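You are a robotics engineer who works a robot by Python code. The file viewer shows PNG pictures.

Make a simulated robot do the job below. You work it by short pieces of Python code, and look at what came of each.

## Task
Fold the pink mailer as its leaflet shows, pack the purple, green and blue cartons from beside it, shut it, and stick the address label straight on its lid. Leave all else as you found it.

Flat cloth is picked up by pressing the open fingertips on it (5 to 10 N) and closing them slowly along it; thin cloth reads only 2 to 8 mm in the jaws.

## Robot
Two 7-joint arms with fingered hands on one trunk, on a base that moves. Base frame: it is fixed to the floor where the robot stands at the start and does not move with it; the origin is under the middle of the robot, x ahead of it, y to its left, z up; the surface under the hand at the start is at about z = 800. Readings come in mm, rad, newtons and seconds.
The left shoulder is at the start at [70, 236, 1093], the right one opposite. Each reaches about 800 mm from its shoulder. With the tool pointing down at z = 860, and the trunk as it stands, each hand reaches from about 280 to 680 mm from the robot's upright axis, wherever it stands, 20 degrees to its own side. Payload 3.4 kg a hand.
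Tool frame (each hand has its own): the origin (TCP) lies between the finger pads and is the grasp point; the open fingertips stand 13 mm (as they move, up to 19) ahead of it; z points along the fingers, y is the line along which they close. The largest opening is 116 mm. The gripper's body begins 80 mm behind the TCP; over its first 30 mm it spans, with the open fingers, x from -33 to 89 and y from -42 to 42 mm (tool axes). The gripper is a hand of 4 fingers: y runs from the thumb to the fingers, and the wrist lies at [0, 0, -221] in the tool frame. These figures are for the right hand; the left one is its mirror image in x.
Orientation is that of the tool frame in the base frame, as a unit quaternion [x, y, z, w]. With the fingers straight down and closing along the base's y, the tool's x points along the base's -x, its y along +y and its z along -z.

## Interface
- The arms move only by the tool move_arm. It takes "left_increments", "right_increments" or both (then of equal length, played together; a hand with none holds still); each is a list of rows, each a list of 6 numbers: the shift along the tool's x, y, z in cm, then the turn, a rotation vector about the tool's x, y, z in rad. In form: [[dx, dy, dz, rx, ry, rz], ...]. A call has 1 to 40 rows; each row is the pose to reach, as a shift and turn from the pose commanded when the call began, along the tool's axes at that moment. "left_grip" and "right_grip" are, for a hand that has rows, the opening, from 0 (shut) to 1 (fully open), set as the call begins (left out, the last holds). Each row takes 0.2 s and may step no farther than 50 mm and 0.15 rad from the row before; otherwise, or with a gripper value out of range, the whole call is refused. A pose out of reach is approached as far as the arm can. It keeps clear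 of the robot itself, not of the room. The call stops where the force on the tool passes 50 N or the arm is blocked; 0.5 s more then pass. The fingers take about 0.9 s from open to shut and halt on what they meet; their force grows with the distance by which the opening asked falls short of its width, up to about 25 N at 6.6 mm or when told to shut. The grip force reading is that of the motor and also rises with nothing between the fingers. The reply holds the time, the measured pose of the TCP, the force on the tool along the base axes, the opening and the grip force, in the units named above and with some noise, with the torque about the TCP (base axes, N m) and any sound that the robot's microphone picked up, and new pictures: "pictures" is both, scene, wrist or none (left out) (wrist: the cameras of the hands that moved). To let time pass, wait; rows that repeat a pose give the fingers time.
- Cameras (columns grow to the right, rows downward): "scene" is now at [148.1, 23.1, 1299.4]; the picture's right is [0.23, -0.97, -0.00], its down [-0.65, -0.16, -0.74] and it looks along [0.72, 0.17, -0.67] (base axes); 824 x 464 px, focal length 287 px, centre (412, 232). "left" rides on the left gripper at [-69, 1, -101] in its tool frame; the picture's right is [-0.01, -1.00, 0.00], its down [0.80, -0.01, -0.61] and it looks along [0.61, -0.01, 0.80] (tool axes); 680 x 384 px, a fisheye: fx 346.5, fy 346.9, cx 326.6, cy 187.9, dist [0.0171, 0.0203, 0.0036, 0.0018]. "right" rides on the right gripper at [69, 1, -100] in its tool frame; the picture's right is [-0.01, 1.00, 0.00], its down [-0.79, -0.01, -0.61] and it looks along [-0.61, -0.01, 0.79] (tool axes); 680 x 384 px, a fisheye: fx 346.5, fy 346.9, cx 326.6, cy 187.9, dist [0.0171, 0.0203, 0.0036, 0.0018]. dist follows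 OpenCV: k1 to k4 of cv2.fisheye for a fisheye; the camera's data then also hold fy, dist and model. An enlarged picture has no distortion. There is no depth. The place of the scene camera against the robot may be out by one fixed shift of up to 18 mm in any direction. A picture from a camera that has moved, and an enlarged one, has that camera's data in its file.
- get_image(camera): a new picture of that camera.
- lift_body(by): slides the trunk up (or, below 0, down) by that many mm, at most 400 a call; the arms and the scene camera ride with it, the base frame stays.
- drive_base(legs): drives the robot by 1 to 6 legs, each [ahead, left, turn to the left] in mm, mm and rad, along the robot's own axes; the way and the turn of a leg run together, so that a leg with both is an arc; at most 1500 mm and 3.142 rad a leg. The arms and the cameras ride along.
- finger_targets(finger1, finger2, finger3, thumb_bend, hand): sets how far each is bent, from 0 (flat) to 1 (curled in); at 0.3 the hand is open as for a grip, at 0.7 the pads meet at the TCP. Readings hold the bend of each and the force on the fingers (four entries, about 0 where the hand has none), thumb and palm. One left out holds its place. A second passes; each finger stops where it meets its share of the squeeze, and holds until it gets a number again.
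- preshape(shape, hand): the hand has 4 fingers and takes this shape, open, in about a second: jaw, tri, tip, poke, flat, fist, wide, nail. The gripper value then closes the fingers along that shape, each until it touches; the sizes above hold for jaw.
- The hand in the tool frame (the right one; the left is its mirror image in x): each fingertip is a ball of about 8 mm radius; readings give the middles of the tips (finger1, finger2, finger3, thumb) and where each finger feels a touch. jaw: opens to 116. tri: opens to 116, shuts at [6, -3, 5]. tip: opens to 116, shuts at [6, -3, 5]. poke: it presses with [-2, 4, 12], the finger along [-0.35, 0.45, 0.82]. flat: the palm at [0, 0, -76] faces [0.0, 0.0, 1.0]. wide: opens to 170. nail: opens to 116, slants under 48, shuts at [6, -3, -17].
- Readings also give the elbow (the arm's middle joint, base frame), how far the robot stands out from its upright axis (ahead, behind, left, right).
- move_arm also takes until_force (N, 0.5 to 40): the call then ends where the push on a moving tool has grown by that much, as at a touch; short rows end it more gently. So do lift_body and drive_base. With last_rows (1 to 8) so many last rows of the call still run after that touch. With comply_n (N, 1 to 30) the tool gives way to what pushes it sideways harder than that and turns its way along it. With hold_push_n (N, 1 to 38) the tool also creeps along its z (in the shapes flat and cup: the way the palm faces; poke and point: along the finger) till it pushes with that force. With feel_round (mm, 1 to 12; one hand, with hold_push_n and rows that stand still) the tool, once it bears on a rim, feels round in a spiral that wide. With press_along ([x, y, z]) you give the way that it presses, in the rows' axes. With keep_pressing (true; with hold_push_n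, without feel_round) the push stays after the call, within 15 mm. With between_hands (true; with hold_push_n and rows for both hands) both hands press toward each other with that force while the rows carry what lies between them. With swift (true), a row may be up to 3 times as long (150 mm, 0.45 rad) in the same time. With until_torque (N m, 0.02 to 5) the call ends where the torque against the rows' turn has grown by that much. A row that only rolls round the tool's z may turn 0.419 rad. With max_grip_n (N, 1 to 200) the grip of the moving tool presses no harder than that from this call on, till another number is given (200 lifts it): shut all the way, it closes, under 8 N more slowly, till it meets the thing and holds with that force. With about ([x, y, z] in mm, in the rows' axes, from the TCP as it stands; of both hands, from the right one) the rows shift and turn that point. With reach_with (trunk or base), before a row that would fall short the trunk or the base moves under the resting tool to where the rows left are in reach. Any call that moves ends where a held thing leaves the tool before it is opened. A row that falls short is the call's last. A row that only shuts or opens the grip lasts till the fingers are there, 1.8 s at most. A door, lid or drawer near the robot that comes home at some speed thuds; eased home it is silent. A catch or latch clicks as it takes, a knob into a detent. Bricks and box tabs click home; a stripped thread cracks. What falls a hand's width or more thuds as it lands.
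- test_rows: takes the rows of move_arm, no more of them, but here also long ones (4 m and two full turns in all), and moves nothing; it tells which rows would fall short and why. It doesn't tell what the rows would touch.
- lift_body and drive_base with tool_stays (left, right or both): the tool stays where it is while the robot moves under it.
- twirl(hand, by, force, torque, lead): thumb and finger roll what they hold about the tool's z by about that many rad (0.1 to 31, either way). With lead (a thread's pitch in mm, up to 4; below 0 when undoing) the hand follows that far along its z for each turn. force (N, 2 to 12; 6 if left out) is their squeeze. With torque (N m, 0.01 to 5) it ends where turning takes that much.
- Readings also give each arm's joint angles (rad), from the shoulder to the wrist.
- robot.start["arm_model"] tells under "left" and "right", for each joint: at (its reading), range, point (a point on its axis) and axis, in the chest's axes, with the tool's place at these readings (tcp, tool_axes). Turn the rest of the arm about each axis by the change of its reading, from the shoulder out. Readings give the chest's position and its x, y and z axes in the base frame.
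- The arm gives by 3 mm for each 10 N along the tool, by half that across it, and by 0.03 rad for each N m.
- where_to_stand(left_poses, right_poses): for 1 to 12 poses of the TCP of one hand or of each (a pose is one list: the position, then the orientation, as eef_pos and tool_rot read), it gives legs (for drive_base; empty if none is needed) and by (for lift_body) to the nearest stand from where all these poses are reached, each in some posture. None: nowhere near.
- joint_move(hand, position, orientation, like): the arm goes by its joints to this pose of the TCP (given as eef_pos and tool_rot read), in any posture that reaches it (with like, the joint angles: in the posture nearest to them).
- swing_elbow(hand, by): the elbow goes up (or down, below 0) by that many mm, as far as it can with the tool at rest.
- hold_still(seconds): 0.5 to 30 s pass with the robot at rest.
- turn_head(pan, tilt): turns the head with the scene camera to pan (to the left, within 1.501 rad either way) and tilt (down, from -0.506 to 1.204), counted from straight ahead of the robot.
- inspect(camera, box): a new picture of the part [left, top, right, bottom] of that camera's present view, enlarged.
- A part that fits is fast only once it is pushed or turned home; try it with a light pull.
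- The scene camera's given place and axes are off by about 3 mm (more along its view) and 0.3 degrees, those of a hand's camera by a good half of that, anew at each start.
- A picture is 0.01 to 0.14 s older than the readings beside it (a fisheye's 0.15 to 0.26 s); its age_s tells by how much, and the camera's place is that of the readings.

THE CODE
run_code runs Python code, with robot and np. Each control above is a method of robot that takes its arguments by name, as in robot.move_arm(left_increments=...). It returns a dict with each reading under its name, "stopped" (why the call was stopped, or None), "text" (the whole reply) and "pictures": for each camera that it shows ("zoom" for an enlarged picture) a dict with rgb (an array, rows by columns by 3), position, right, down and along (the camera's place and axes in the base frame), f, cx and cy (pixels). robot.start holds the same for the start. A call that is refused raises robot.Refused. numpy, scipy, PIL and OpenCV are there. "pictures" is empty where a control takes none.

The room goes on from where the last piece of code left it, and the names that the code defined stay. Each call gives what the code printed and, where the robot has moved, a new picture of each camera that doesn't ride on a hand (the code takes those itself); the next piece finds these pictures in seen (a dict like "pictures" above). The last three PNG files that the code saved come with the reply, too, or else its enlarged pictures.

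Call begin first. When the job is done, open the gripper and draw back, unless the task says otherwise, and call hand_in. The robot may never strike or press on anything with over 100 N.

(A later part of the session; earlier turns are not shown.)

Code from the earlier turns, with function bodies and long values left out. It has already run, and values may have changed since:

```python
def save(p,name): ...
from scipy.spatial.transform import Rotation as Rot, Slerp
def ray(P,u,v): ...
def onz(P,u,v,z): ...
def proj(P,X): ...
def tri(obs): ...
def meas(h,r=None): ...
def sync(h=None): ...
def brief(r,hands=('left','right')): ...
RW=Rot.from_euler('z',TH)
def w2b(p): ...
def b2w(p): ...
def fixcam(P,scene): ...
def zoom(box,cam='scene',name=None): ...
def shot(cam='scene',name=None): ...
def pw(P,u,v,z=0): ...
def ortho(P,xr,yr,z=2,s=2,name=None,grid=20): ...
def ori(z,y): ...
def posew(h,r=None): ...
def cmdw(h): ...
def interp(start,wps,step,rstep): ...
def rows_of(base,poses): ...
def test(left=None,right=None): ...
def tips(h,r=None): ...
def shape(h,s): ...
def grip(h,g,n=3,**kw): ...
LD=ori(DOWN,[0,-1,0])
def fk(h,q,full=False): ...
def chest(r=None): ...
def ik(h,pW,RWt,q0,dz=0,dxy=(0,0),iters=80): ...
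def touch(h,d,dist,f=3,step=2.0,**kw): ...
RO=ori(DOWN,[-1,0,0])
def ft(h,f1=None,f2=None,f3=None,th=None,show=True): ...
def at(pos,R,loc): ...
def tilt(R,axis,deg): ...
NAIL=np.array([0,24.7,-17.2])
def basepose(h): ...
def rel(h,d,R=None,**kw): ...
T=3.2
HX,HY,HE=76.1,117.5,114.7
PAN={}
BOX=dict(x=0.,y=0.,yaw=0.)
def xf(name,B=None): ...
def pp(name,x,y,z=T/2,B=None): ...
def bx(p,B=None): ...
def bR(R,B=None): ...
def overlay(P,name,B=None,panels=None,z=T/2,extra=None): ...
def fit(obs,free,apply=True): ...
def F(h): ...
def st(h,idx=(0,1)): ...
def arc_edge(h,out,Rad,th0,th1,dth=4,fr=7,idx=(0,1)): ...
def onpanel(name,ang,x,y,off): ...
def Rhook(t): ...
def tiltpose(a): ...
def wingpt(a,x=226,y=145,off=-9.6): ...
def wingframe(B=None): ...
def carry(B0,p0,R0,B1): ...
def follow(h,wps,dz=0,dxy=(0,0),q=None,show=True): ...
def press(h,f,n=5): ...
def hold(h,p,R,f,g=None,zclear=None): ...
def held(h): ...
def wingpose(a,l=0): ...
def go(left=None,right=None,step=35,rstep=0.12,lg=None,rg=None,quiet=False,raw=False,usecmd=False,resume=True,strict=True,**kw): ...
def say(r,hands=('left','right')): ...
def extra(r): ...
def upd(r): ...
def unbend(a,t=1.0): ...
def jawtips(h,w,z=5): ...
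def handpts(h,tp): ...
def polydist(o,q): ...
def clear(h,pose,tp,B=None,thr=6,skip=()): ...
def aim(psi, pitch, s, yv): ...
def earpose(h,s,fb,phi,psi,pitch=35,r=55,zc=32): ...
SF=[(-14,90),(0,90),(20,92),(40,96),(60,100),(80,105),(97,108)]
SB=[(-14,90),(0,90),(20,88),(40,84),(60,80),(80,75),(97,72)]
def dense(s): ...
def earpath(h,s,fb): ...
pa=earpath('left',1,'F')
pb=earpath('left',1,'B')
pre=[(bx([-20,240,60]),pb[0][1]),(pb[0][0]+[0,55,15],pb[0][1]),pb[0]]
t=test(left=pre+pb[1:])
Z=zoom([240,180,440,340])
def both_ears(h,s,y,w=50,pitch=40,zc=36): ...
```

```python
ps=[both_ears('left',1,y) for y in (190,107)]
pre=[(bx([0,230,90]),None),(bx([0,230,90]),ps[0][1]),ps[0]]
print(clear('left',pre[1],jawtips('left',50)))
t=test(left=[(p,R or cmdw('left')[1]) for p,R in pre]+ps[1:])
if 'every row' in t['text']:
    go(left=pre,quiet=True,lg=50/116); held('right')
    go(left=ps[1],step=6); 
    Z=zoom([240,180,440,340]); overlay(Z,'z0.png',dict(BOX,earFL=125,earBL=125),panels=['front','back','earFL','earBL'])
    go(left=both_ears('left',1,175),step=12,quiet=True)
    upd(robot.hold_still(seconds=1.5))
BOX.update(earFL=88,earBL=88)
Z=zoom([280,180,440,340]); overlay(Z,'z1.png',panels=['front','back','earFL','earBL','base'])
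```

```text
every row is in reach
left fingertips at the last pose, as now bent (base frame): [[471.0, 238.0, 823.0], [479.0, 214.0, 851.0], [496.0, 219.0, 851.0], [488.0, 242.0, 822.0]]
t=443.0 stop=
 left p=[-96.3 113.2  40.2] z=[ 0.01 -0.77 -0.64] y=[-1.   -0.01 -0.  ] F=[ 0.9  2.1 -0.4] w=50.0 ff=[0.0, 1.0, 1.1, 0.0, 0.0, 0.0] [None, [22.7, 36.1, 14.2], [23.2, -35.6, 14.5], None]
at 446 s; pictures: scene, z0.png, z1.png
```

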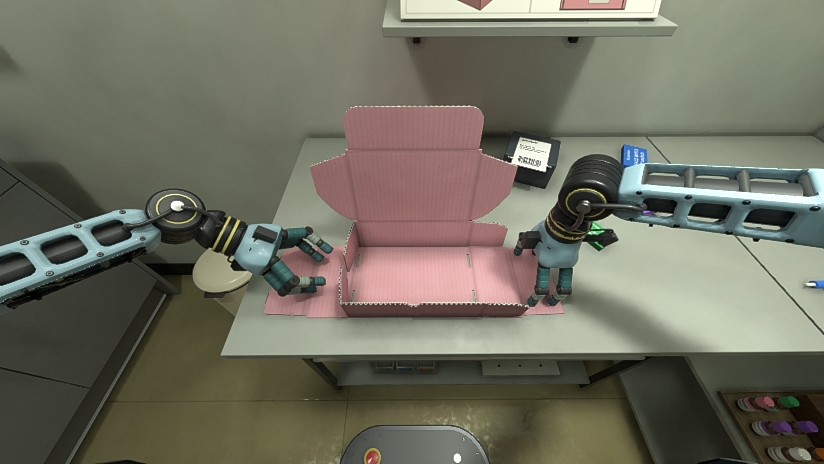

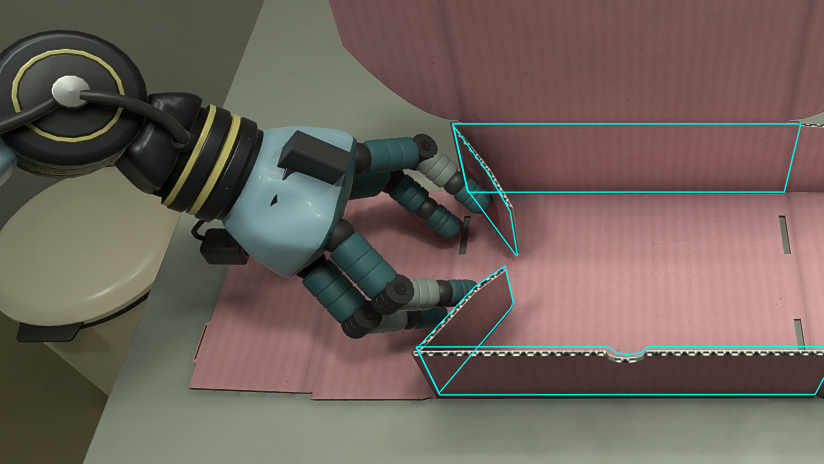

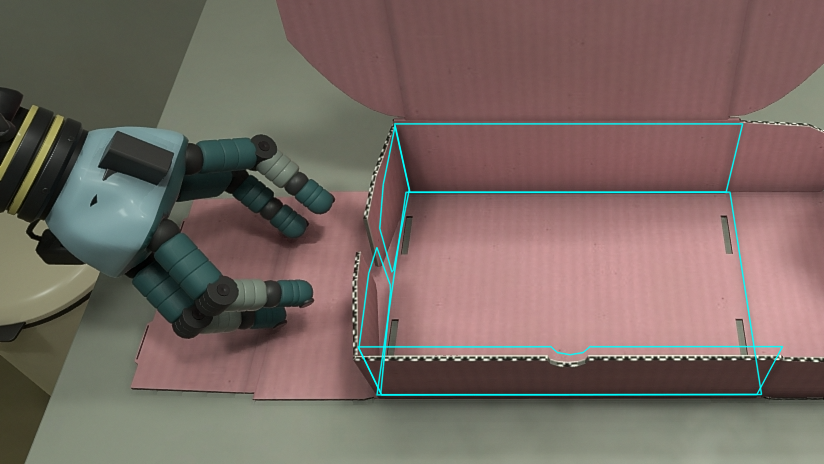

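```python
fit([(Z,'innerL',(-70.5,267.8,T),(133,388)),(Z,'base',(55.5,-111.1,T),(724,216)),(Z,'base',(24.5,-111.1,T),(729,253)),(Z,'base',(-24.5,-111.1,T),(739,319)),(Z,'base',(55.5,111.1,T),(408,216)),(Z,'base',(24.5,111.1,T),(404,253)),(Z,'base',(-24.5,111.1,T),(395,319)),
 (Z,'front',(-148.9,HE,T/2),(356,357)),(Z,'front',(-148.9,-10.5,T/2),(586,358)),(Z,'earFL',(-131,186.4,T/2),(358,252)),(Z,'earBL',(131,186.4,T/2),(365,216)),(Z,'back',(148.9,HE,T/2),(393,121)),(Z,'back',(148.9,-HE,T/2),(743,119))],['x','y','yaw','front','back','earFL','earBL'])
held('right')
go(left=both_ears('left',1,99),step=8)
upd(robot.hold_still(seconds=1.0))
go(left=both_ears('left',1,175),step=12,quiet=True)
upd(robot.hold_still(seconds=1.5))
Z=zoom([280,180,440,340],name='z0.png'); overlay(Z,'z1.png',dict(BOX,earFL=88,earBL=88),panels=['front','back','earFL','earBL','base'])
```

```text
{'x': -96.3, 'y': 0.8, 'yaw': 0.3, 'front': 84.2, 'back': 82.8, 'earFL': 80.9, 'earBL': 81.6} res mm [-1.9 -0.5 -0.  -0.   0.4  0.4  0.1 -0.2  1.2 -0.   0.4  0.5  0.5 -0.1 -0.6  0.2  1.4 -0.4  0.   0.1 -0.1  1.1  0.8 -1.4 -1.8 -0. ]
t=448.7 stop=
 left p=[-95.9 103.2  40.3] z=[ 0.01 -0.76 -0.65] y=[-1.   -0.01 -0.  ] F=[-0.3  2.4 -0.5] w=49.8 ff=[0.0, 0.9, 0.9, 0.0, 0.0, 0.0] [None, [22.8, 35.5, 14.6], [22.7, -35.5, 13.7], None]
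at 453 s; pictures: scene, z0.png, z1.png
```

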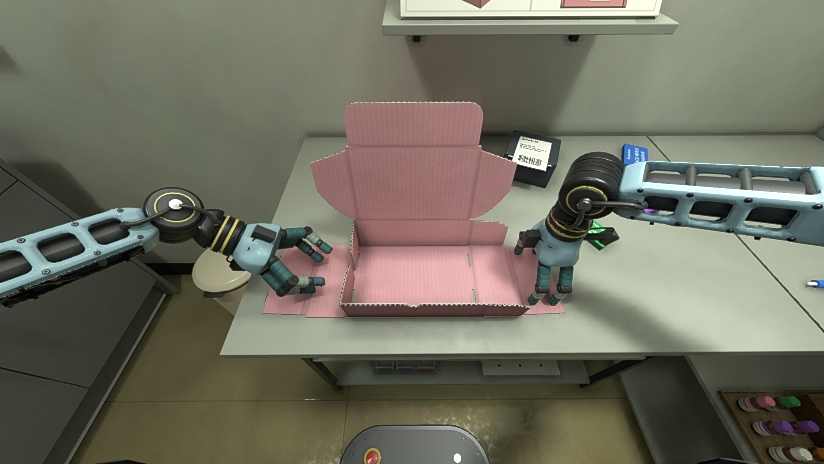

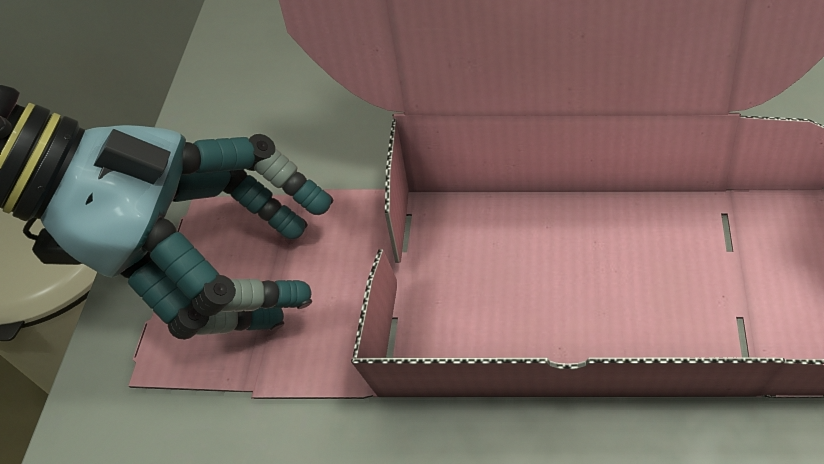

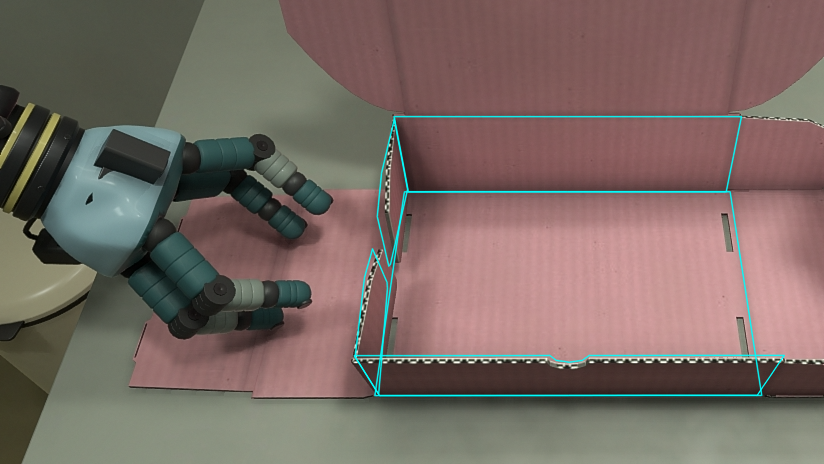

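```python
BOX.update(earFL=92,earBL=92,front=82.5,back=81)
go(left=(bx([0,233,90]),bR(RO)),quiet=True)
hold('left',bx([0,233,15]),bR(RO),25,g=0.8,zclear=90)
sync('right'); rel('right',[0,-10,70],quiet=True); grip('right',0.02,n=5)
pa=earpath('right',-1,'F'); pb=earpath('right',-1,'B')
pre=[(bx([-20,-260,110]),pa[0][1]),(pa[0][0]+[0,-50,70],pa[0][1]),pa[0]]
t=test(right=pre+pa[1:])
if 'every row' in t['text']:
    go(right=pre,quiet=True); held('left')
    go(right=pa[1:],step=5,quiet=True); st('right',(1,))
    rel('right',[0,-60,30],step=12,quiet=True)
BOX['earFR']=62
pre=[(bx([-20,-240,60]),pb[0][1]),(pb[0][0]+[0,-55,15],pb[0][1]),pb[0]]
print([ (p[0],p[0]+p[1].apply([0,0,-221])) for p in pre])
t=test(right=pre+pb[1:])
Z=zoom([380,110,660,340]); overlay(Z,'z1.png')
```

```text
left pressing [-0.1  3.5 26.2] [-98.4 232.9  14.7] [10.9, 3.2, 9.9, 0.0]
every row is in reach
right fingertips at the last pose, as now bent (base frame): [[497.0, -17.0, 839.0], [528.0, 5.0, 839.0], [534.0, -4.0, 824.0], [504.0, -27.0, 824.0]]
 tip [-122.6 -117.6   41.9] F [-0.2 -0.5  0.1] ff [0.1, 0.6, 0.0, 0.0] touch [None, [-22.9, 10.5, 14.1], None, None] cmd [-136.9 -131.1   43.9] 
[(array([-115. , -239.3,   60. ]), array([-114.1, -420.3,  186.8])), (array([  28.2, -228. ,   47.9]), array([  29.1, -409. ,  174.7])), (array([  28.2, -173. ,   32.9]), array([  29.1, -354. ,  159.7]))]
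every row is in reach
right fingertips at the last pose, as now bent (base frame): [[577.0, 23.0, 845.0], [615.0, 23.0, 845.0], [615.0, 12.0, 830.0], [577.0, 11.0, 830.0]]
at 483 s; pictures: scene, z1.png
```

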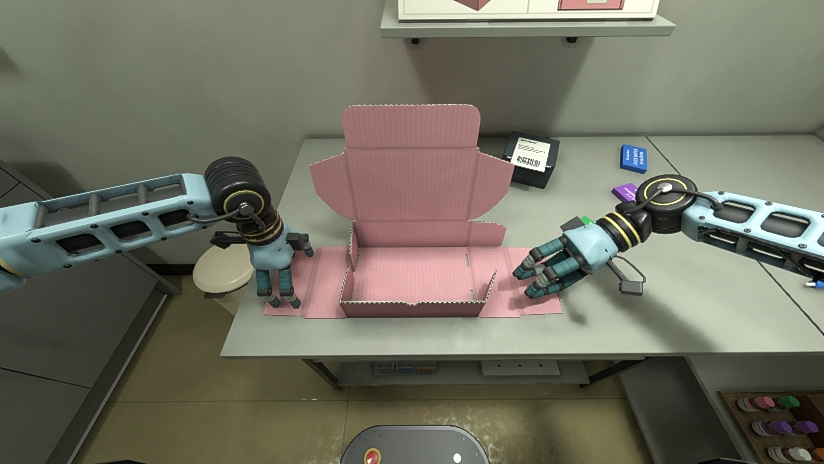

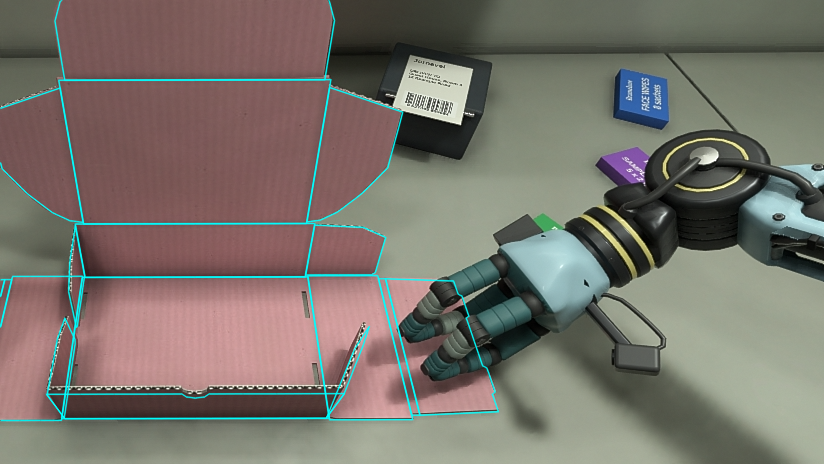

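```python
BOX['front']=86
go(right=pre,quiet=True,step=25); held('left')
go(right=pb[1:],step=5,quiet=True); st('right',(0,))
rel('right',[0,-70,30],step=12,quiet=True)
BOX['earBR']=62
ps=[both_ears('right',-1,y) for y in (190,100)]
pre=[(bx([0,-230,100]),cmdw('right')[1]),(bx([0,-230,100]),ps[0][1]),ps[0]]
t=test(right=pre+ps[1:])
if 'every row' in t['text']:
    go(right=pre,quiet=True,rg=50/116); held('left')
    go(right=ps[1],step=6); upd(robot.hold_still(seconds=1.0))
    go(right=both_ears('right',-1,175),step=12,quiet=True)
    upd(robot.hold_still(seconds=1.5))
BOX.update(earFR=90,earBR=90)
Z=zoom([320,180,520,340],name='z0.png'); overlay(Z,'z1.png',panels=['front','back','earFL','earBL','earFR','earBR','base'])
```

```text
tip [ -69.6 -117.    45.8] F [-0.1 -1.2  1.1] ff [1.0, 0.1, 0.1, 0.1] touch [[22.9, 11.2, 13.9], None, None, None] cmd [ -53.1 -130.6   45.2] 
every row is in reach
right fingertips at the last pose, as now bent (base frame): [[542.0, 16.0, 819.0], [534.0, 40.0, 847.0], [552.0, 45.0, 848.0], [560.0, 22.0, 819.0]]
t=502.2 stop=
 right p=[ -96.5 -103.2   37.6] z=[-0.01  0.77 -0.64] y=[-1.   -0.01  0.  ] F=[-0.3 -2.4  0.7] w=49.7 ff=[0.0, 1.0, 0.9, 0.1, 0.1, 0.0] [None, [-22.4, 35.3, 14.2], [-22.6, -34.3, 12.8], None]
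at 507 s; pictures: scene, z0.png, z1.png
```

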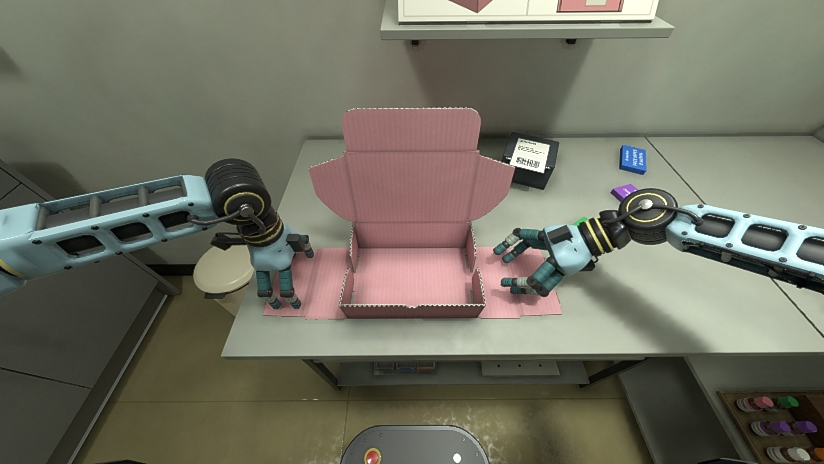

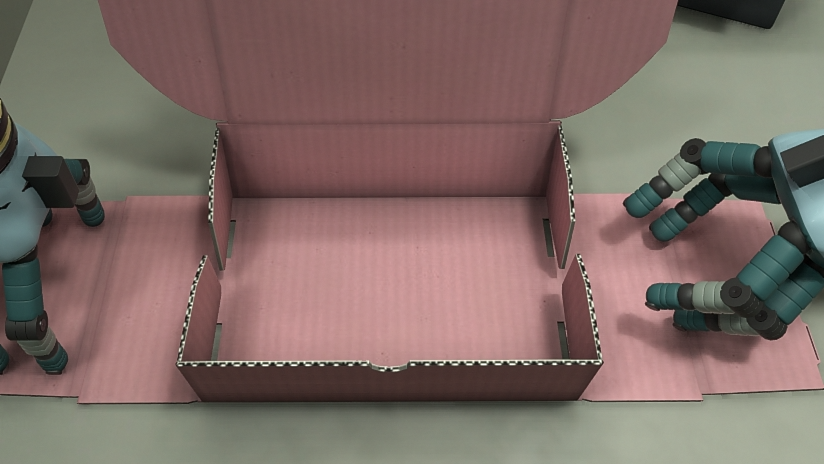

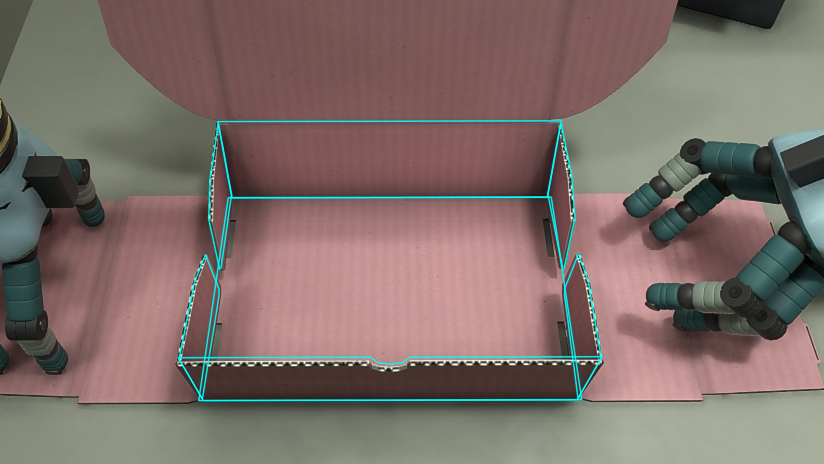

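```python
BOX.update(front=83,back=82,earFL=91,earBL=91,earFR=91,earBR=91)
def hooktips(h):
    m=-1 if h=='left' else 1
    return np.array([[19*m,24.7,-17.2],[-19*m,24.7,-17.2],[-19*m,-91,-10],[19*m,-91,-10]],float)
def hookR(s,t): return bR(ori([0,-s*np.sin(np.radians(t)),-np.cos(np.radians(t))],[0,s,0]))
def sideB(s,th,a=0,b=0):
    n='L' if s>0 else 'R'; B=dict(BOX); B['side'+n]=th; B['spine'+n]=a; B['inner'+n]=b; return B
def sidehook(s,th,a,t=32,x=-12,y=243):
    n='L' if s>0 else 'R'; B=sideB(s,th,a,a)
    return at(pp('inner'+n,x,s*y,T/2-8.5,B),hookR(s,t),NAIL),B
SS=[(10,4),(20,8),(30,10),(45,10),(60,10),(75,10),(85,10),(90,12),(90,18)]
for th,a in SS:
    ps,B=sidehook(-1,th,a); print(th,a,ps[0],clear('right',ps,hooktips('right'),B,thr=10))
print(clear('left',(bx([-8,45,17]),bR(LD)),jawtips('left',35),thr=20))
test(right=[at(bx([-12,-300,80]),hookR(-1,32),NAIL),at(bx([-12,-300,13]),hookR(-1,32),NAIL),at(bx([-12,-240,13]),hookR(-1,32),NAIL)]+[sidehook(-1,*a)[0] for a in SS])
```

```text
10 4 [-107.2 -211.3   20.4] innerR/tip0:-1 innerR/tip1:-1 innerR/dist1:0
20 8 [-107.2 -203.3   48.2] innerR/tip0:-1 innerR/tip1:-1 innerR/dist1:2
30 10 [-107.3 -191.1   70.5] innerR/tip1:-1 innerR/tip0:-1 innerR/dist1:3
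45 10 [-107.4 -169.3   95.1] innerR/tip0:-1 innerR/tip1:-1 innerR/dist1:4
60 10 [-107.6 -141.9  113.2] innerR/tip0:-1 innerR/tip1:-1 innerR/dist1:5
75 10 [-107.7 -110.8  123.7] innerR/tip0:-1 innerR/tip1:-1 innerR/dist1:5
85 10 [-107.8  -88.9  126. ] innerR/tip0:-1 innerR/tip1:-1 innerR/dist1:5
90 12 [-107.9  -74.6  125. ] innerR/tip0:-1 innerR/tip1:-1 innerR/dist1:5
90 18 [-108.   -64.8  121.6] innerR/tip1:-1 innerR/tip0:-1 innerR/dist1:4
base/tip0:1 base/tip3:1 base/tip1:1 earFL/knuckle3:7 earFL/prox3:11 earFL/dist3:13 earBL/knuckle2:7 earBL/prox2:11 earBL/dist2:13 table/tip0:4
every row is in reach
right fingertips at the last pose, as now bent (base frame): [[550.0, 42.0, 899.0], [514.0, 30.0, 898.0], [497.0, 84.0, 933.0], [533.0, 95.0, 933.0]]
at 507 s; pictures: scene
```

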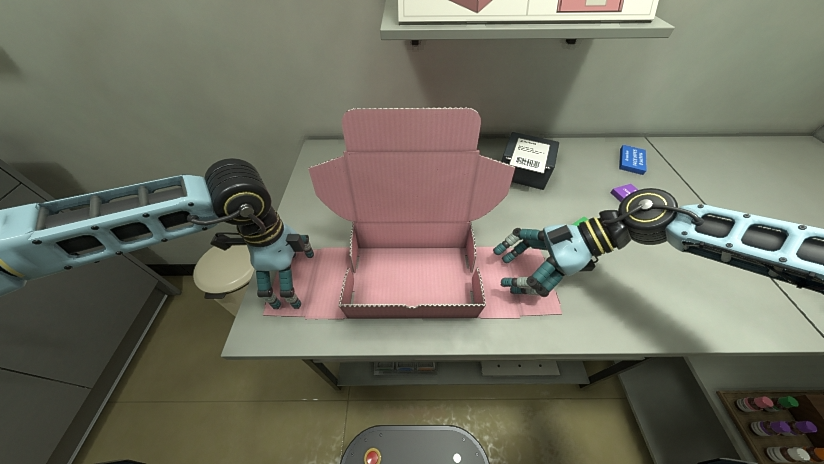

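```python
def hookshape(h):
    shape(h,'nail'); grip(h,0.3,n=6)
    for i in range(4): r=ft(h,f3=0,th=0,show=(i==3))
def pinch_front(h,y,zc=130):
    sync(h); pc=cmdw(h)[0]
    g0=pp('front',-76.1-52,y)+[0,0,5]; R=bR(tilt(RO,[0,1,0],-(90-BOX['front'])))
    go(**{h:[([pc[0],pc[1],max(zc,pc[2])],None)]},quiet=True)
    go(**{h:([g0[0]-8,g0[1],zc],R)},quiet=True,**{('lg' if h=='left' else 'rg'):0.35}); grip(h,0.35,n=2)
    go(**{h:(g0,R)},step=20,quiet=True)
    r=grip(h,0.0,n=6,max_grip_n=18); say(r,[h]); return g0,R
def rollpose(g0,R,piv,deg):
    Q=Rot.from_rotvec(bR(Rot.identity()).apply([1,0,0])*np.radians(deg)); return (piv+Q.apply(g0-piv),Q*R)
go(right=at(bx([-12,-305,100]),hookR(-1,32),NAIL),quiet=True)
hookshape('right')
g0,Rg=pinch_front('left',35)
piv=bx([0,268,0])
go(left=rollpose(g0,Rg,piv,-4.6),step=5,rstep=0.02)
go(right=at(bx([-12,-300,14]),hookR(-1,32),NAIL),step=15)
Z=zoom([320,180,620,360],name='z0.png'); Q=shot('right','r.png');
```

```text
{'finger3': 0.0, 'thumb_bend': 0.0} [[18.9, 25.7, -16.9], [-19.1, 23.7, -17.4], [-18.8, -92.1, -11.1], [19.2, -92.2, -11.3]] [0.62, 0.62, 0.0, 0.0] fingers
t=528.6 stop=
 left p=[-179.1   37.3   53.8] z=[ 0.12 -0.   -0.99] y=[-0.99 -0.01 -0.12] F=[ 0.2  0.2 -0.8] w=0.1 ff=[16.4, 14.8, 13.8, 0.0, 17.6, 0.0] [[-18.6, 1.7, 3.8], [18.3, 1.2, 3.8], [18.6, -2.1, 2.7], [-17.5, -0.6, 3.9]]
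t=530.0 stop=
 left p=[-179.8   44.    75.2] z=[ 0.12 -0.08 -0.99] y=[-0.99 -0.01 -0.12] F=[ 0.1 -1.6 -1.6] w=0.1 ff=[17.2, 14.5, 13.3, 0.1, 18.5, 0.1] [[-19.3, 1.6, 4.2], [17.6, 1.3, 3.8], [19.8, -1.8, 3.4], [-17.4, -0.8, 4.2]]
t=532.4 stop=
 right p=[-107.5 -270.5   12. ] z=[-0.01  0.53 -0.85] y=[ 0.   -0.85 -0.53] F=[ 0.2  0.4 -0.2] w=101.9 ff=[0.0, 0.1, 0.0, 0.0, 0.0, 0.0]
at 532 s; pictures: scene, z0.png, r.png
```

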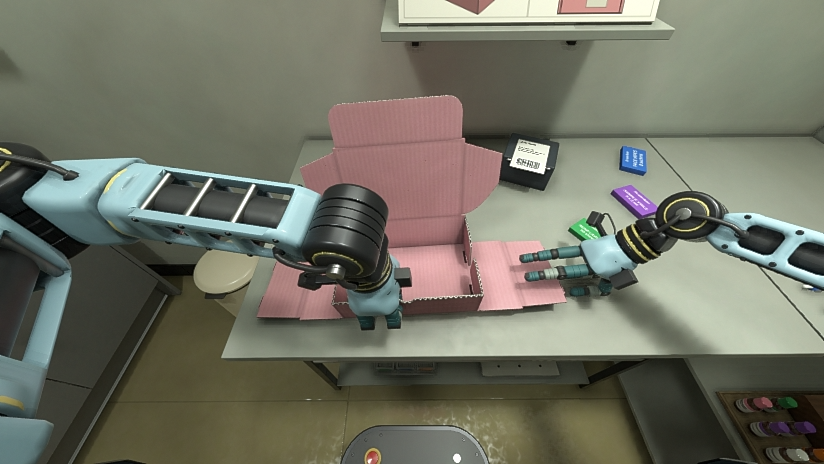

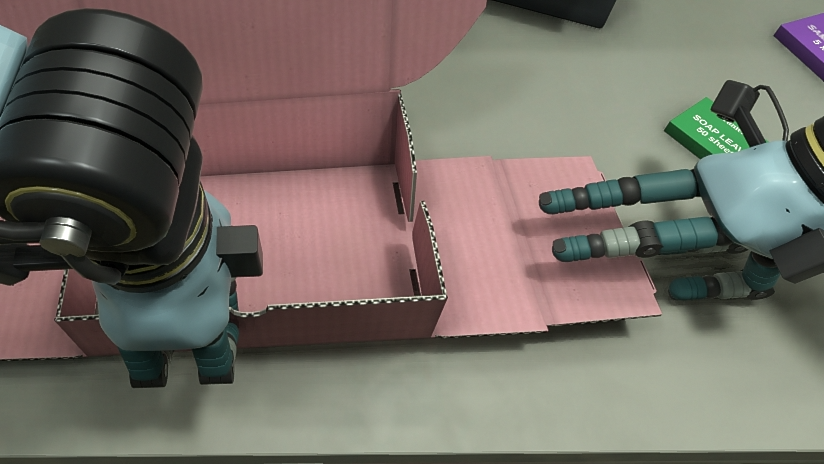

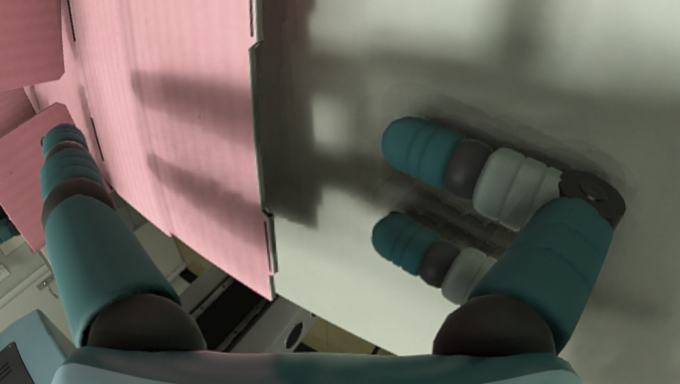

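```python
X,e=tri([(Z,661,315),(Q,273,298)]); print(b2w(X),e)
fit([],[]) if False else None
for uv in [(256,45),(266,212)]:
    o,d=ray(Q,*uv); o=b2w(o); d=RW.inv().apply(d); t=(b2w(X)[1]-2-o[1])/d[1]; print(o+t*d)
```

```text
[-156.3 -261.9   40. ] [0.8093613027332603, 0.8093613027332599]
[ -58.  -263.9   34.3]
[-108.9 -263.9   38.1]
at 532 s; pictures: none, as the robot has not moved
```

```python
go(right=at(bx([-12,-239,14]),hookR(-1,32),NAIL),step=10)
go(left=rollpose(g0+[0,0,1.5],Rg,piv,0),step=4,rstep=0.02)
grip('left',0.3,n=4,max_grip_n=200); sync('left')
Z=zoom([280,180,600,360]); overlay(Z,'z0.png')
hold('left',bx([0,52,17]),bR(RO),22,g=0.3,zclear=110)
Z=zoom([280,180,600,360]); overlay(Z,'z1.png')
```

```text
t=534.3 stop=
 right p=[-107.3 -207.    11.5] z=[-0.01  0.53 -0.85] y=[ 0.   -0.85 -0.53] F=[ 0.1  0.4 -0.5] w=101.9 ff=[0.0, 0.1, 0.1, 0.1, 0.1, 0.0] 
t=535.7 stop=
 left p=[-179.1   34.8   57.8] z=[ 0.12 -0.   -0.99] y=[-0.99 -0.01 -0.12] F=[-0.5  0.9 -0.5] w=0.1 ff=[17.5, 15.1, 14.8, 0.1, 17.9, 0.0] [[-19.1, 1.6, 3.8], [18.5, 0.5, 3.6], [18.7, -1.3, 2.4], [-17.8, -1.3, 4.3]]
left pressing [ 0.4  1.6 21.9] [-97.7  53.3  16.7] [5.8, 6.0, 2.2, 0.0]
at 545 s; pictures: scene, z0.png, z1.png
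```

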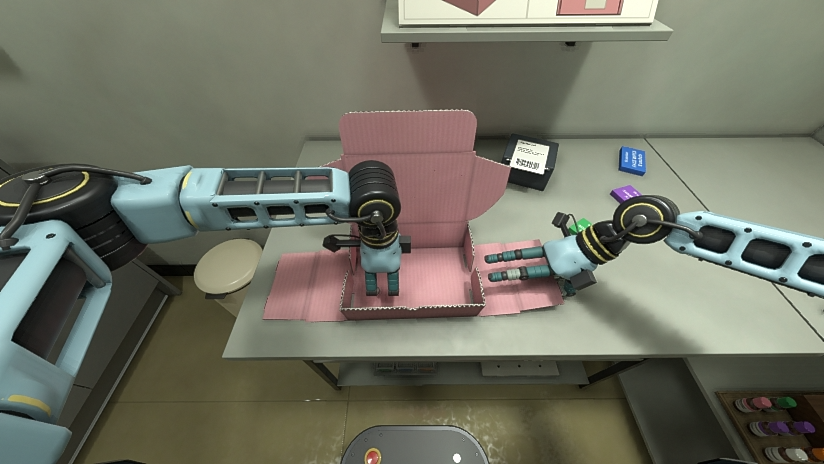

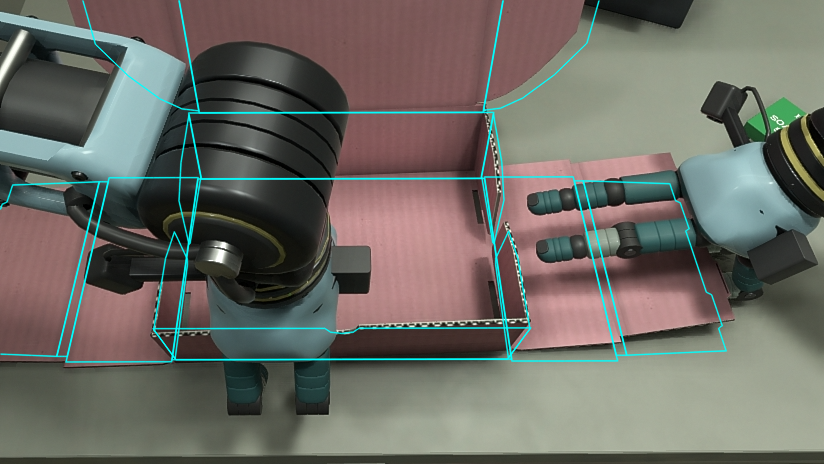

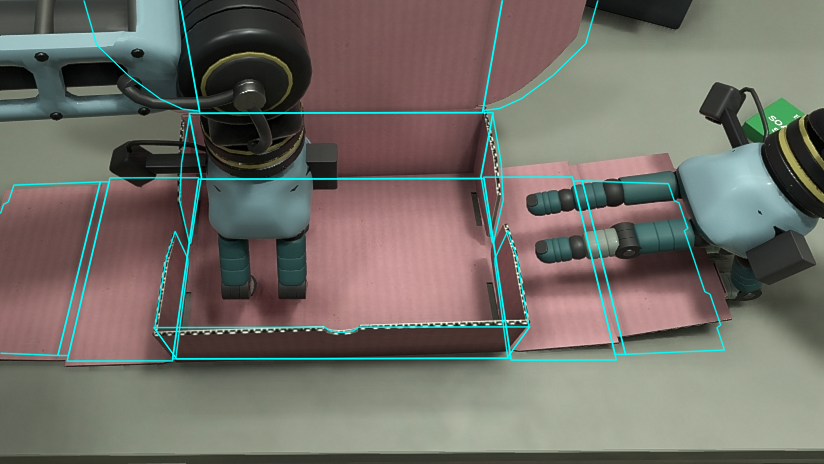

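```python
fit([(Z,'base',(55.5,-111.1,T),(474,192)),(Z,'base',(24.5,-111.1,T),(480,226)),(Z,'base',(-24.5,-111.1,T),(489,282)),(Z,'sideL',(-77.5,190.5,T),(67,364)),
 (Z,'front',(-148.9,HE,T/2),(156,333)),(Z,'front',(-148.9,-HE,T/2),(527,322)),(Z,'earFR',(-131,-186.4,T/2),(506,225)),(Z,'back',(148.9,-HE,T/2),(485,112))],['x','y','yaw','front','back','earFR'])
for th,a in [(14,6),(20,8),(30,10),(45,10),(60,10),(72,10),(82,10),(88,11),(90,14)]:
    held('left')
    go(right=sidehook(-1,th,a)[0],step=10,quiet=True); print(th,a,end=''); st('right')
Z=zoom([320,150,600,340]); overlay(Z,'z1.png',sideB(-1,90,14,14)); Q=shot('right'); overlay(Q,'r.png',sideB(-1,90,14,14))
```

```text
{'x': -94.1, 'y': 2.7, 'yaw': 2.0, 'front': 81.0, 'back': 86.3, 'earFR': 90.5} res mm [-0.2  0.2 -0.4 -0.6  0.2  0.  -1.2  0.3 -1.4 -0.1  1.5 -0.2 -0.  -0.5  1.6 -0.4]
14 6 tip [ -98.8 -237.8   31.5] F [ 0.4 -0.9 -0.3] ff [0.4, 0.4, 0.0, 0.0] touch [[19.2, 18.6, -21.2], [-19.4, 18.5, -20.3], None, None] cmd [ -98.8 -207.1   32.4] 
20 8 tip [ -99.7 -231.2   47.5] F [-0.4 -0.5 -1.1] ff [0.7, 0.6, 0.0, 0.0] touch [[18.9, 19.3, -20.2], [-18.5, 18.8, -19.7], None, None] cmd [ -99.  -201.6   48.2] 
30 10 tip [ -99.2 -221.    71.9] F [-0.5  0.3 -2. ] ff [0.7, 0.5, 0.0, 0.1] touch [[18.9, 18.3, -17.9], [-18.7, 17.7, -18.1], None, None] cmd [ -99.4 -189.4   70.5] 
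45 10 tip [ -98.8 -198.3   94.7] F [ 0.5  0.2 -0.4] ff [0.4, 0.4, 0.1, 0.1] touch [[19.1, 17.7, -16.3], [-19.6, 18.2, -15.9], None, None] cmd [-100.2 -167.7   95.1] 
60 10 tip [-100.2 -169.9  113.9] F [ 0.5 -0.5 -1.5] ff [0.5, 0.5, 0.0, 0.0] touch [[19.5, 18.3, -13.8], [-18.5, 17.5, -13.6], None, None] cmd [-101.1 -140.3  113.2] 
72 10 tip [-101.4 -146.3  123.2] F [-0.3 -0.6  0. ] ff [0.5, 0.5, 0.0, 0.0] touch [[19.1, 19.5, -12.8], [-19.2, 19.1, -12.9], None, None] cmd [-102.  -115.6  122.2] 
82 10 tip [-103.  -123.4  127.3] F [ 0.2 -0.9  0.2] ff [0.3, 0.4, 0.0, 0.0] touch [[19.7, 19.0, -12.0], [-18.6, 19.0, -12.1], None, None] cmd [-102.7  -93.9  125.7] 
88 11 tip [-102.5 -110.2  126.7] F [ 0.7 -1.3  0. ] ff [0.8, 0.9, 0.1, 0.0] touch [[17.7, 23.3, -7.9], [-18.6, 22.8, -7.1], None, None] cmd [-103.3  -79.   125.6] 
90 14 tip [-102.7 -101.8  123.7] F [ 0.3 -2.7  0.6] ff [1.0, 1.3, 0.0, 0.1] touch [[19.2, 24.5, -7.3], [-18.6, 24.3, -7.3], None, None] cmd [-103.6  -69.6  124.1]
at 556 s; pictures: scene, z1.png, r.png
```

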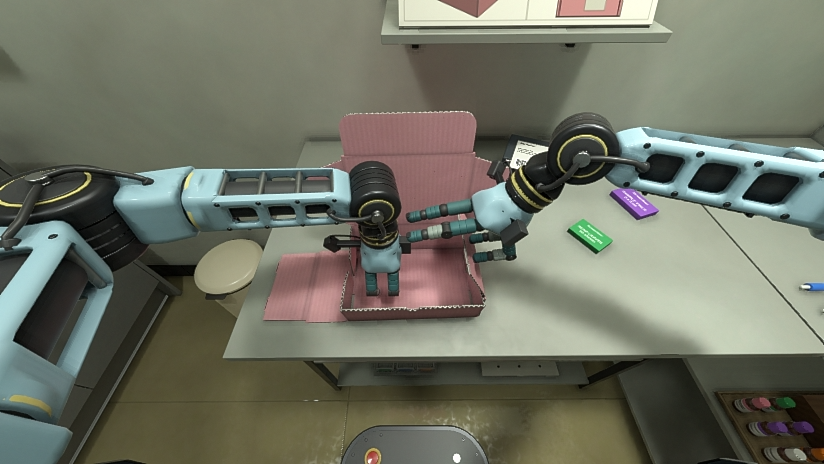

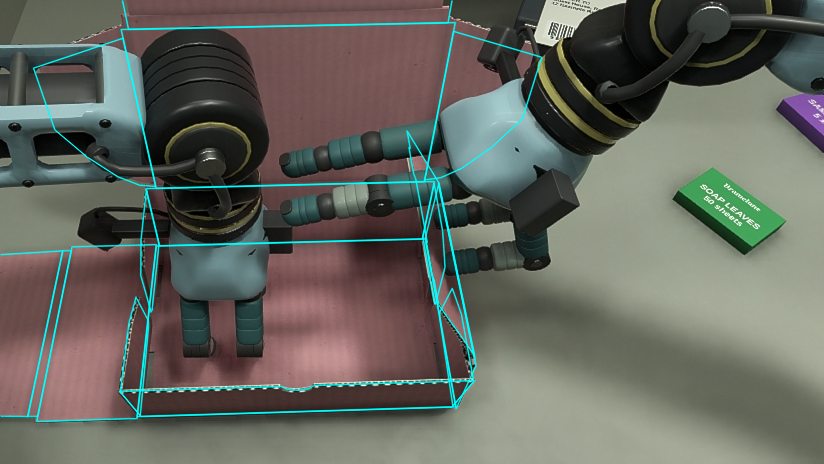

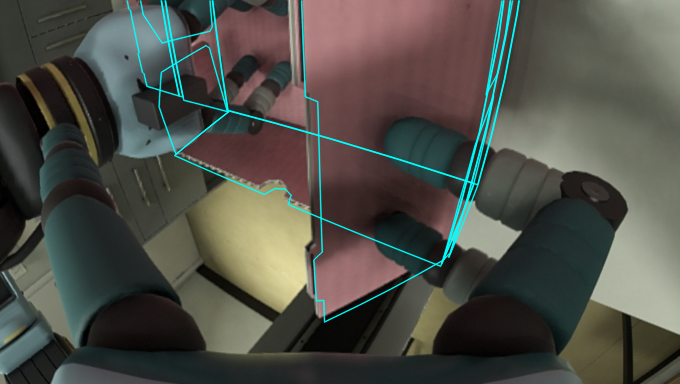

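```python
upd(robot.hold_still(seconds=4))
go(right=[sidehook(-1,th,a)[0] for th,a in [(85,8),(75,5),(65,2),(55,0),(48,0)]],step=12,quiet=True); st('right')
go(right=(cmdw('right')[0]+[0,-110,-10],hookR(-1,55)),step=15,quiet=True)
shape('right','jaw'); grip('right',0.5,n=6)
Z=zoom([380,170,600,340],name='z0.png'); overlay(Z,'z1.png',sideB(-1,60,2,2))
```

```text
(resuming after: held thing left)
(resuming after: held thing left)
 tip [ -99.9 -206.3   88.4] F [-0.2  0.1 -0.5] ff [0.1, 0.1, 0.0, 0.0] touch None cmd [ -99.9 -175.3   87.7]
at 570 s; pictures: scene, z0.png, z1.png
```

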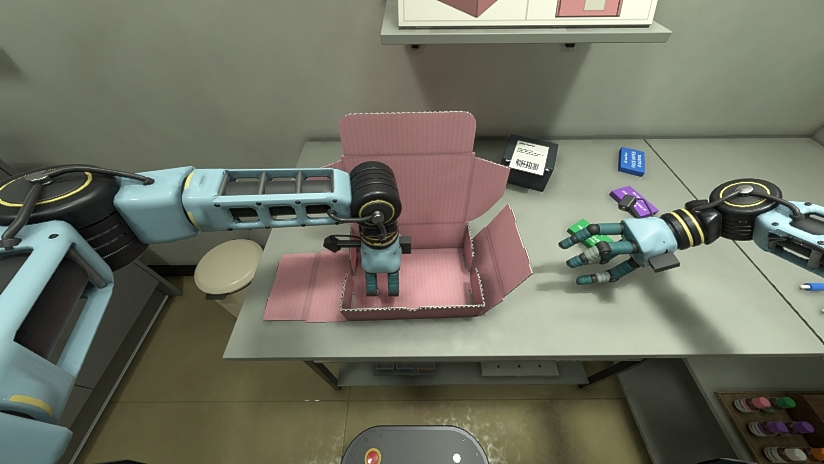

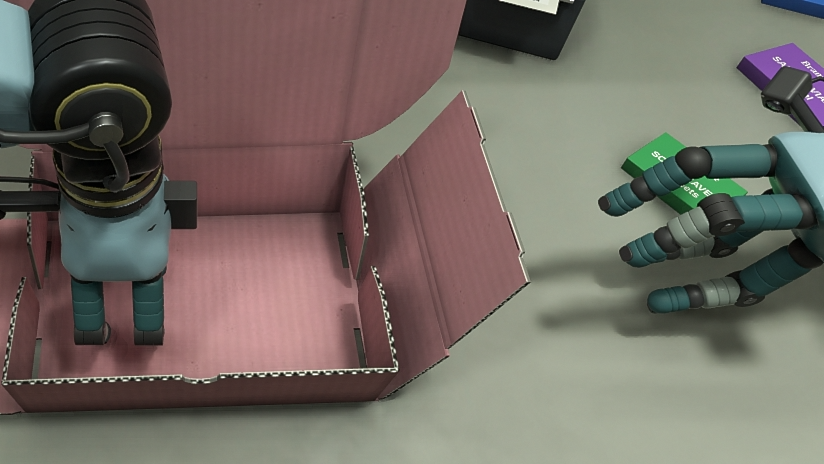

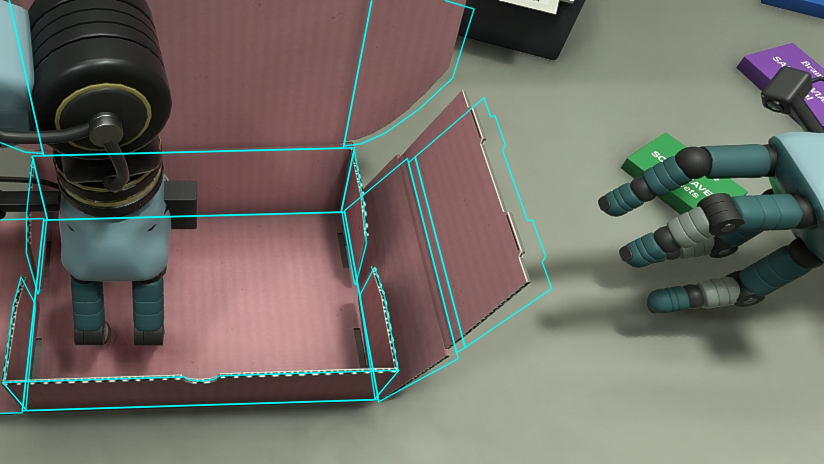

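```python
BOX.update(back=83.5,sideR=65,spineR=3.5,innerR=3.5)
def rollplan(h,s,x=-18):
    n='L' if s>0 else 'R'; out=[]
    for th,psi,t,zo,d in [(56,7,55,None,50),(66,8,52,None,50),(76,16,48,None,50),(86,22,44,None,50),(90,32,40,None,50),(90,46,36,None,50),(90,60,33,None,50),(90,74,31,None,50),(90,88,None,57,50),(90,100,None,55,50),(90,112,None,51,50),(90,124,None,47,49),(90,136,None,43,48),(90,148,None,39,48),(90,160,None,34,47),(90,170,None,31,46)]:
        B=sideB(s,th,psi/2,psi/2); B0=dict(B,x=0,y=0,yaw=0)
        c=pp('inner'+n,x,s*(197.8+d),T/2-9.8,B0); u,z=c[1]*s,c[2]
        if t is None:
            du,dz=127.8-u,z-zo; t=np.degrees(np.arctan2(dz,du)); w=np.hypot(du,dz)-16
        else: w=57
        R=hookR(s,t)
        out.append((at(bx(c),R,[0,-(w/2+8),5]),w,B,(th,psi,round(t),round(w,1))))
    return out
RP=rollplan('right',-1)
for i,(ps,w,B,inf) in enumerate(RP):
    print(inf,ps[0],clear('right',ps,jawtips('right',w),B if i else BOX,thr=6))
test(right=[p[0] for p in RP])
```

```text
(56, 7, 55, 57) [-104.5 -216.3   81.5] 
(66, 8, 52, 57) [-105.1 -197.1   94.8] innerR/tip3:0 innerR/tip2:0 innerR/dist2:2
(76, 16, 48, 57) [-106.1 -169.9  106.2] innerR/tip3:0 innerR/tip2:0 innerR/dist3:3
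(86, 22, 44, 57) [-107.  -143.1  110.5] innerR/tip3:0 innerR/tip2:0 innerR/dist3:4
(90, 32, 40, 57) [-107.6 -126.3  109.6] innerR/tip3:0 innerR/tip2:0 innerR/dist2:5
(90, 46, 36, 57) [-108.  -115.8  105.7] innerR/tip3:0 innerR/tip2:0 innerR/dist2:6
(90, 60, 33, 57) [-108.3 -106.6   98.7] innerR/tip3:0 innerR/tip2:0
(90, 74, 31, 57) [-108.5  -99.5   89.1] sideR/tip0:3 sideR/tip1:3 spineR/tip0:6 spineR/tip1:6 innerR/tip3:0 innerR/tip2:0
(90, 88, 28, np.float64(57.5)) [-108.7  -95.5   78.6] earFR/tip1:4 sideR/tip0:1 sideR/tip1:1 sideR/dist1:5 innerR/tip3:0 innerR/tip2:0
(90, 100, 21, np.float64(55.4)) [-108.7  -94.    72.3] earFR/tip1:4 sideR/tip1:1 sideR/tip0:1 sideR/dist1:5 innerR/tip3:0 innerR/tip2:0
(90, 112, 15, np.float64(52.8)) [-108.7  -93.8   64.8] earFR/tip1:4 sideR/tip0:1 sideR/tip1:1 sideR/dist0:5 innerR/tip3:0 innerR/tip2:0
(90, 124, 11, np.float64(47.9)) [-108.7  -95.2   57.8] earFR/tip1:4 sideR/tip0:1 sideR/tip1:1 sideR/dist0:4 innerR/tip3:0 innerR/tip2:0
(90, 136, 7, np.float64(41.8)) [-108.6  -97.5   51.3] earFR/tip1:4 sideR/tip1:1 sideR/tip0:1 sideR/dist0:4 innerR/tip3:0 innerR/tip2:0 innerR/dist3:6
(90, 148, 2, np.float64(35.1)) [-108.5 -100.3   45. ] earFR/tip1:4 sideR/tip0:1 sideR/tip1:1 sideR/dist0:4 innerR/tip3:0 innerR/tip2:0 innerR/dist2:6
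(90, 160, 1, np.float64(26.8)) [-108.4 -104.4   39.5] earFR/tip1:4 sideR/tip0:1 sideR/tip1:1 sideR/dist0:4 innerR/tip3:0 innerR/tip2:0 innerR/dist3:5
(90, 170, 1, np.float64(19.2)) [-108.2 -108.1   36.3] earFR/tip1:4 sideR/tip0:1 sideR/tip1:1 sideR/dist0:4 innerR/tip3:0 innerR/tip2:0 innerR/dist2:4
every row is in reach
right fingertips at the last pose, as now bent (base frame): [[568.0, -10.0, 830.0], [532.0, -23.0, 831.0], [507.0, 47.0, 833.0], [542.0, 60.0, 833.0]]
at 570 s; pictures: scene
```

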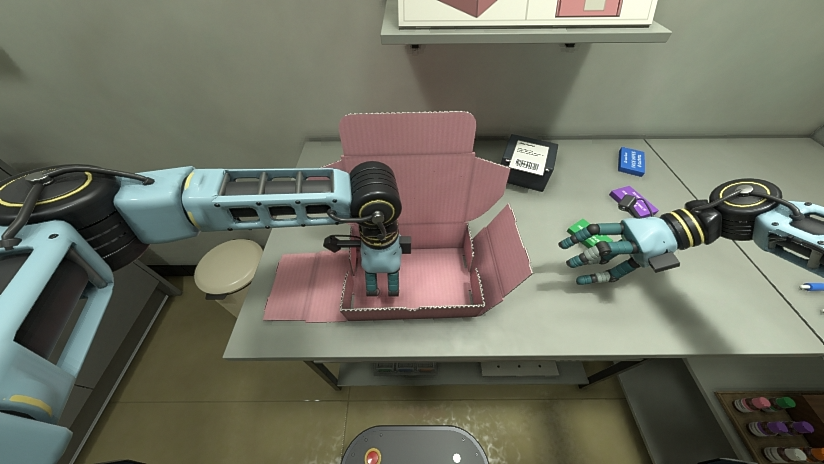

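```python
def runplan(h,RP,i0,i1,other):
    global WL
    for ps,w,B,inf in RP[i0:i1]:
        held(other); a={}
        if abs(w-WL)>=3.2: a={('lg' if h=='left' else 'rg'):w/116}; WL=w
        r=go(**{h:ps},step=6,rstep=0.08,quiet=True,**a)
        print(inf,'w',r[h+'_grip_width'],'F',F(h),'ff',r[h+'_finger forces'][:4],r.get(h+'_touch'))
WL=58
go(right=RP[0][0],step=15,quiet=True)
runplan('right',RP,1,9,'left')
Z=zoom([380,170,600,340]); overlay(Z,'z1.png',RP[8][2],panels=['sideR','spineR','innerR','base']); Q=shot('right'); overlay(Q,'r.png',RP[8][2],panels=['sideR','spineR','innerR','base'])
```

```text
(66, 8, 52, 57) w 56.4 F [-0.3 -0.4  0.4] ff [0.0, 0.0, 0.2, 0.1] None
(76, 16, 48, 57) w 56.9 F [-0.2 -0.9  0.5] ff [0.0, 0.1, 0.2, 0.1] None
(86, 22, 44, 57) w 56.8 F [ 0.6 -0.8 -0.5] ff [0.0, 0.0, 0.5, 0.0] [None, None, [-17.9, -39.1, 13.1], [19.4, -40.1, 13.4]]
(90, 32, 40, 57) w 56.6 F [-0.7 -2.5  0.7] ff [0.0, 0.1, 0.0, 0.0] [None, None, None, [18.6, -40.0, 13.7]]
(90, 46, 36, 57) w 58.3 F [-0.1 -2.3  1. ] ff [0.1, 0.0, 0.5, 0.1] [None, None, [-19.9, -39.8, 12.3], [17.7, -42.2, 12.7]]
(90, 60, 33, 57) w 57.8 F [ 0.2 -2.   1.4] ff [0.1, 0.1, 0.7, 0.0] [None, None, [-19.5, -41.1, 13.3], [18.3, -40.7, 13.8]]
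(90, 74, 31, 57) w 57.7 F [-0.8 -1.9  1.3] ff [0.1, 0.1, 0.3, 0.0] [None, None, None, [18.9, -40.0, 12.6]]
(90, 88, 28, np.float64(57.5)) w 58.3 F [ 0.1 -1.3  1.8] ff [0.1, 0.0, 1.3, 0.1] [None, None, [-19.1, -36.3, 10.6], [18.5, -35.3, 11.3]]
at 581 s; pictures: scene, z1.png, r.png
```

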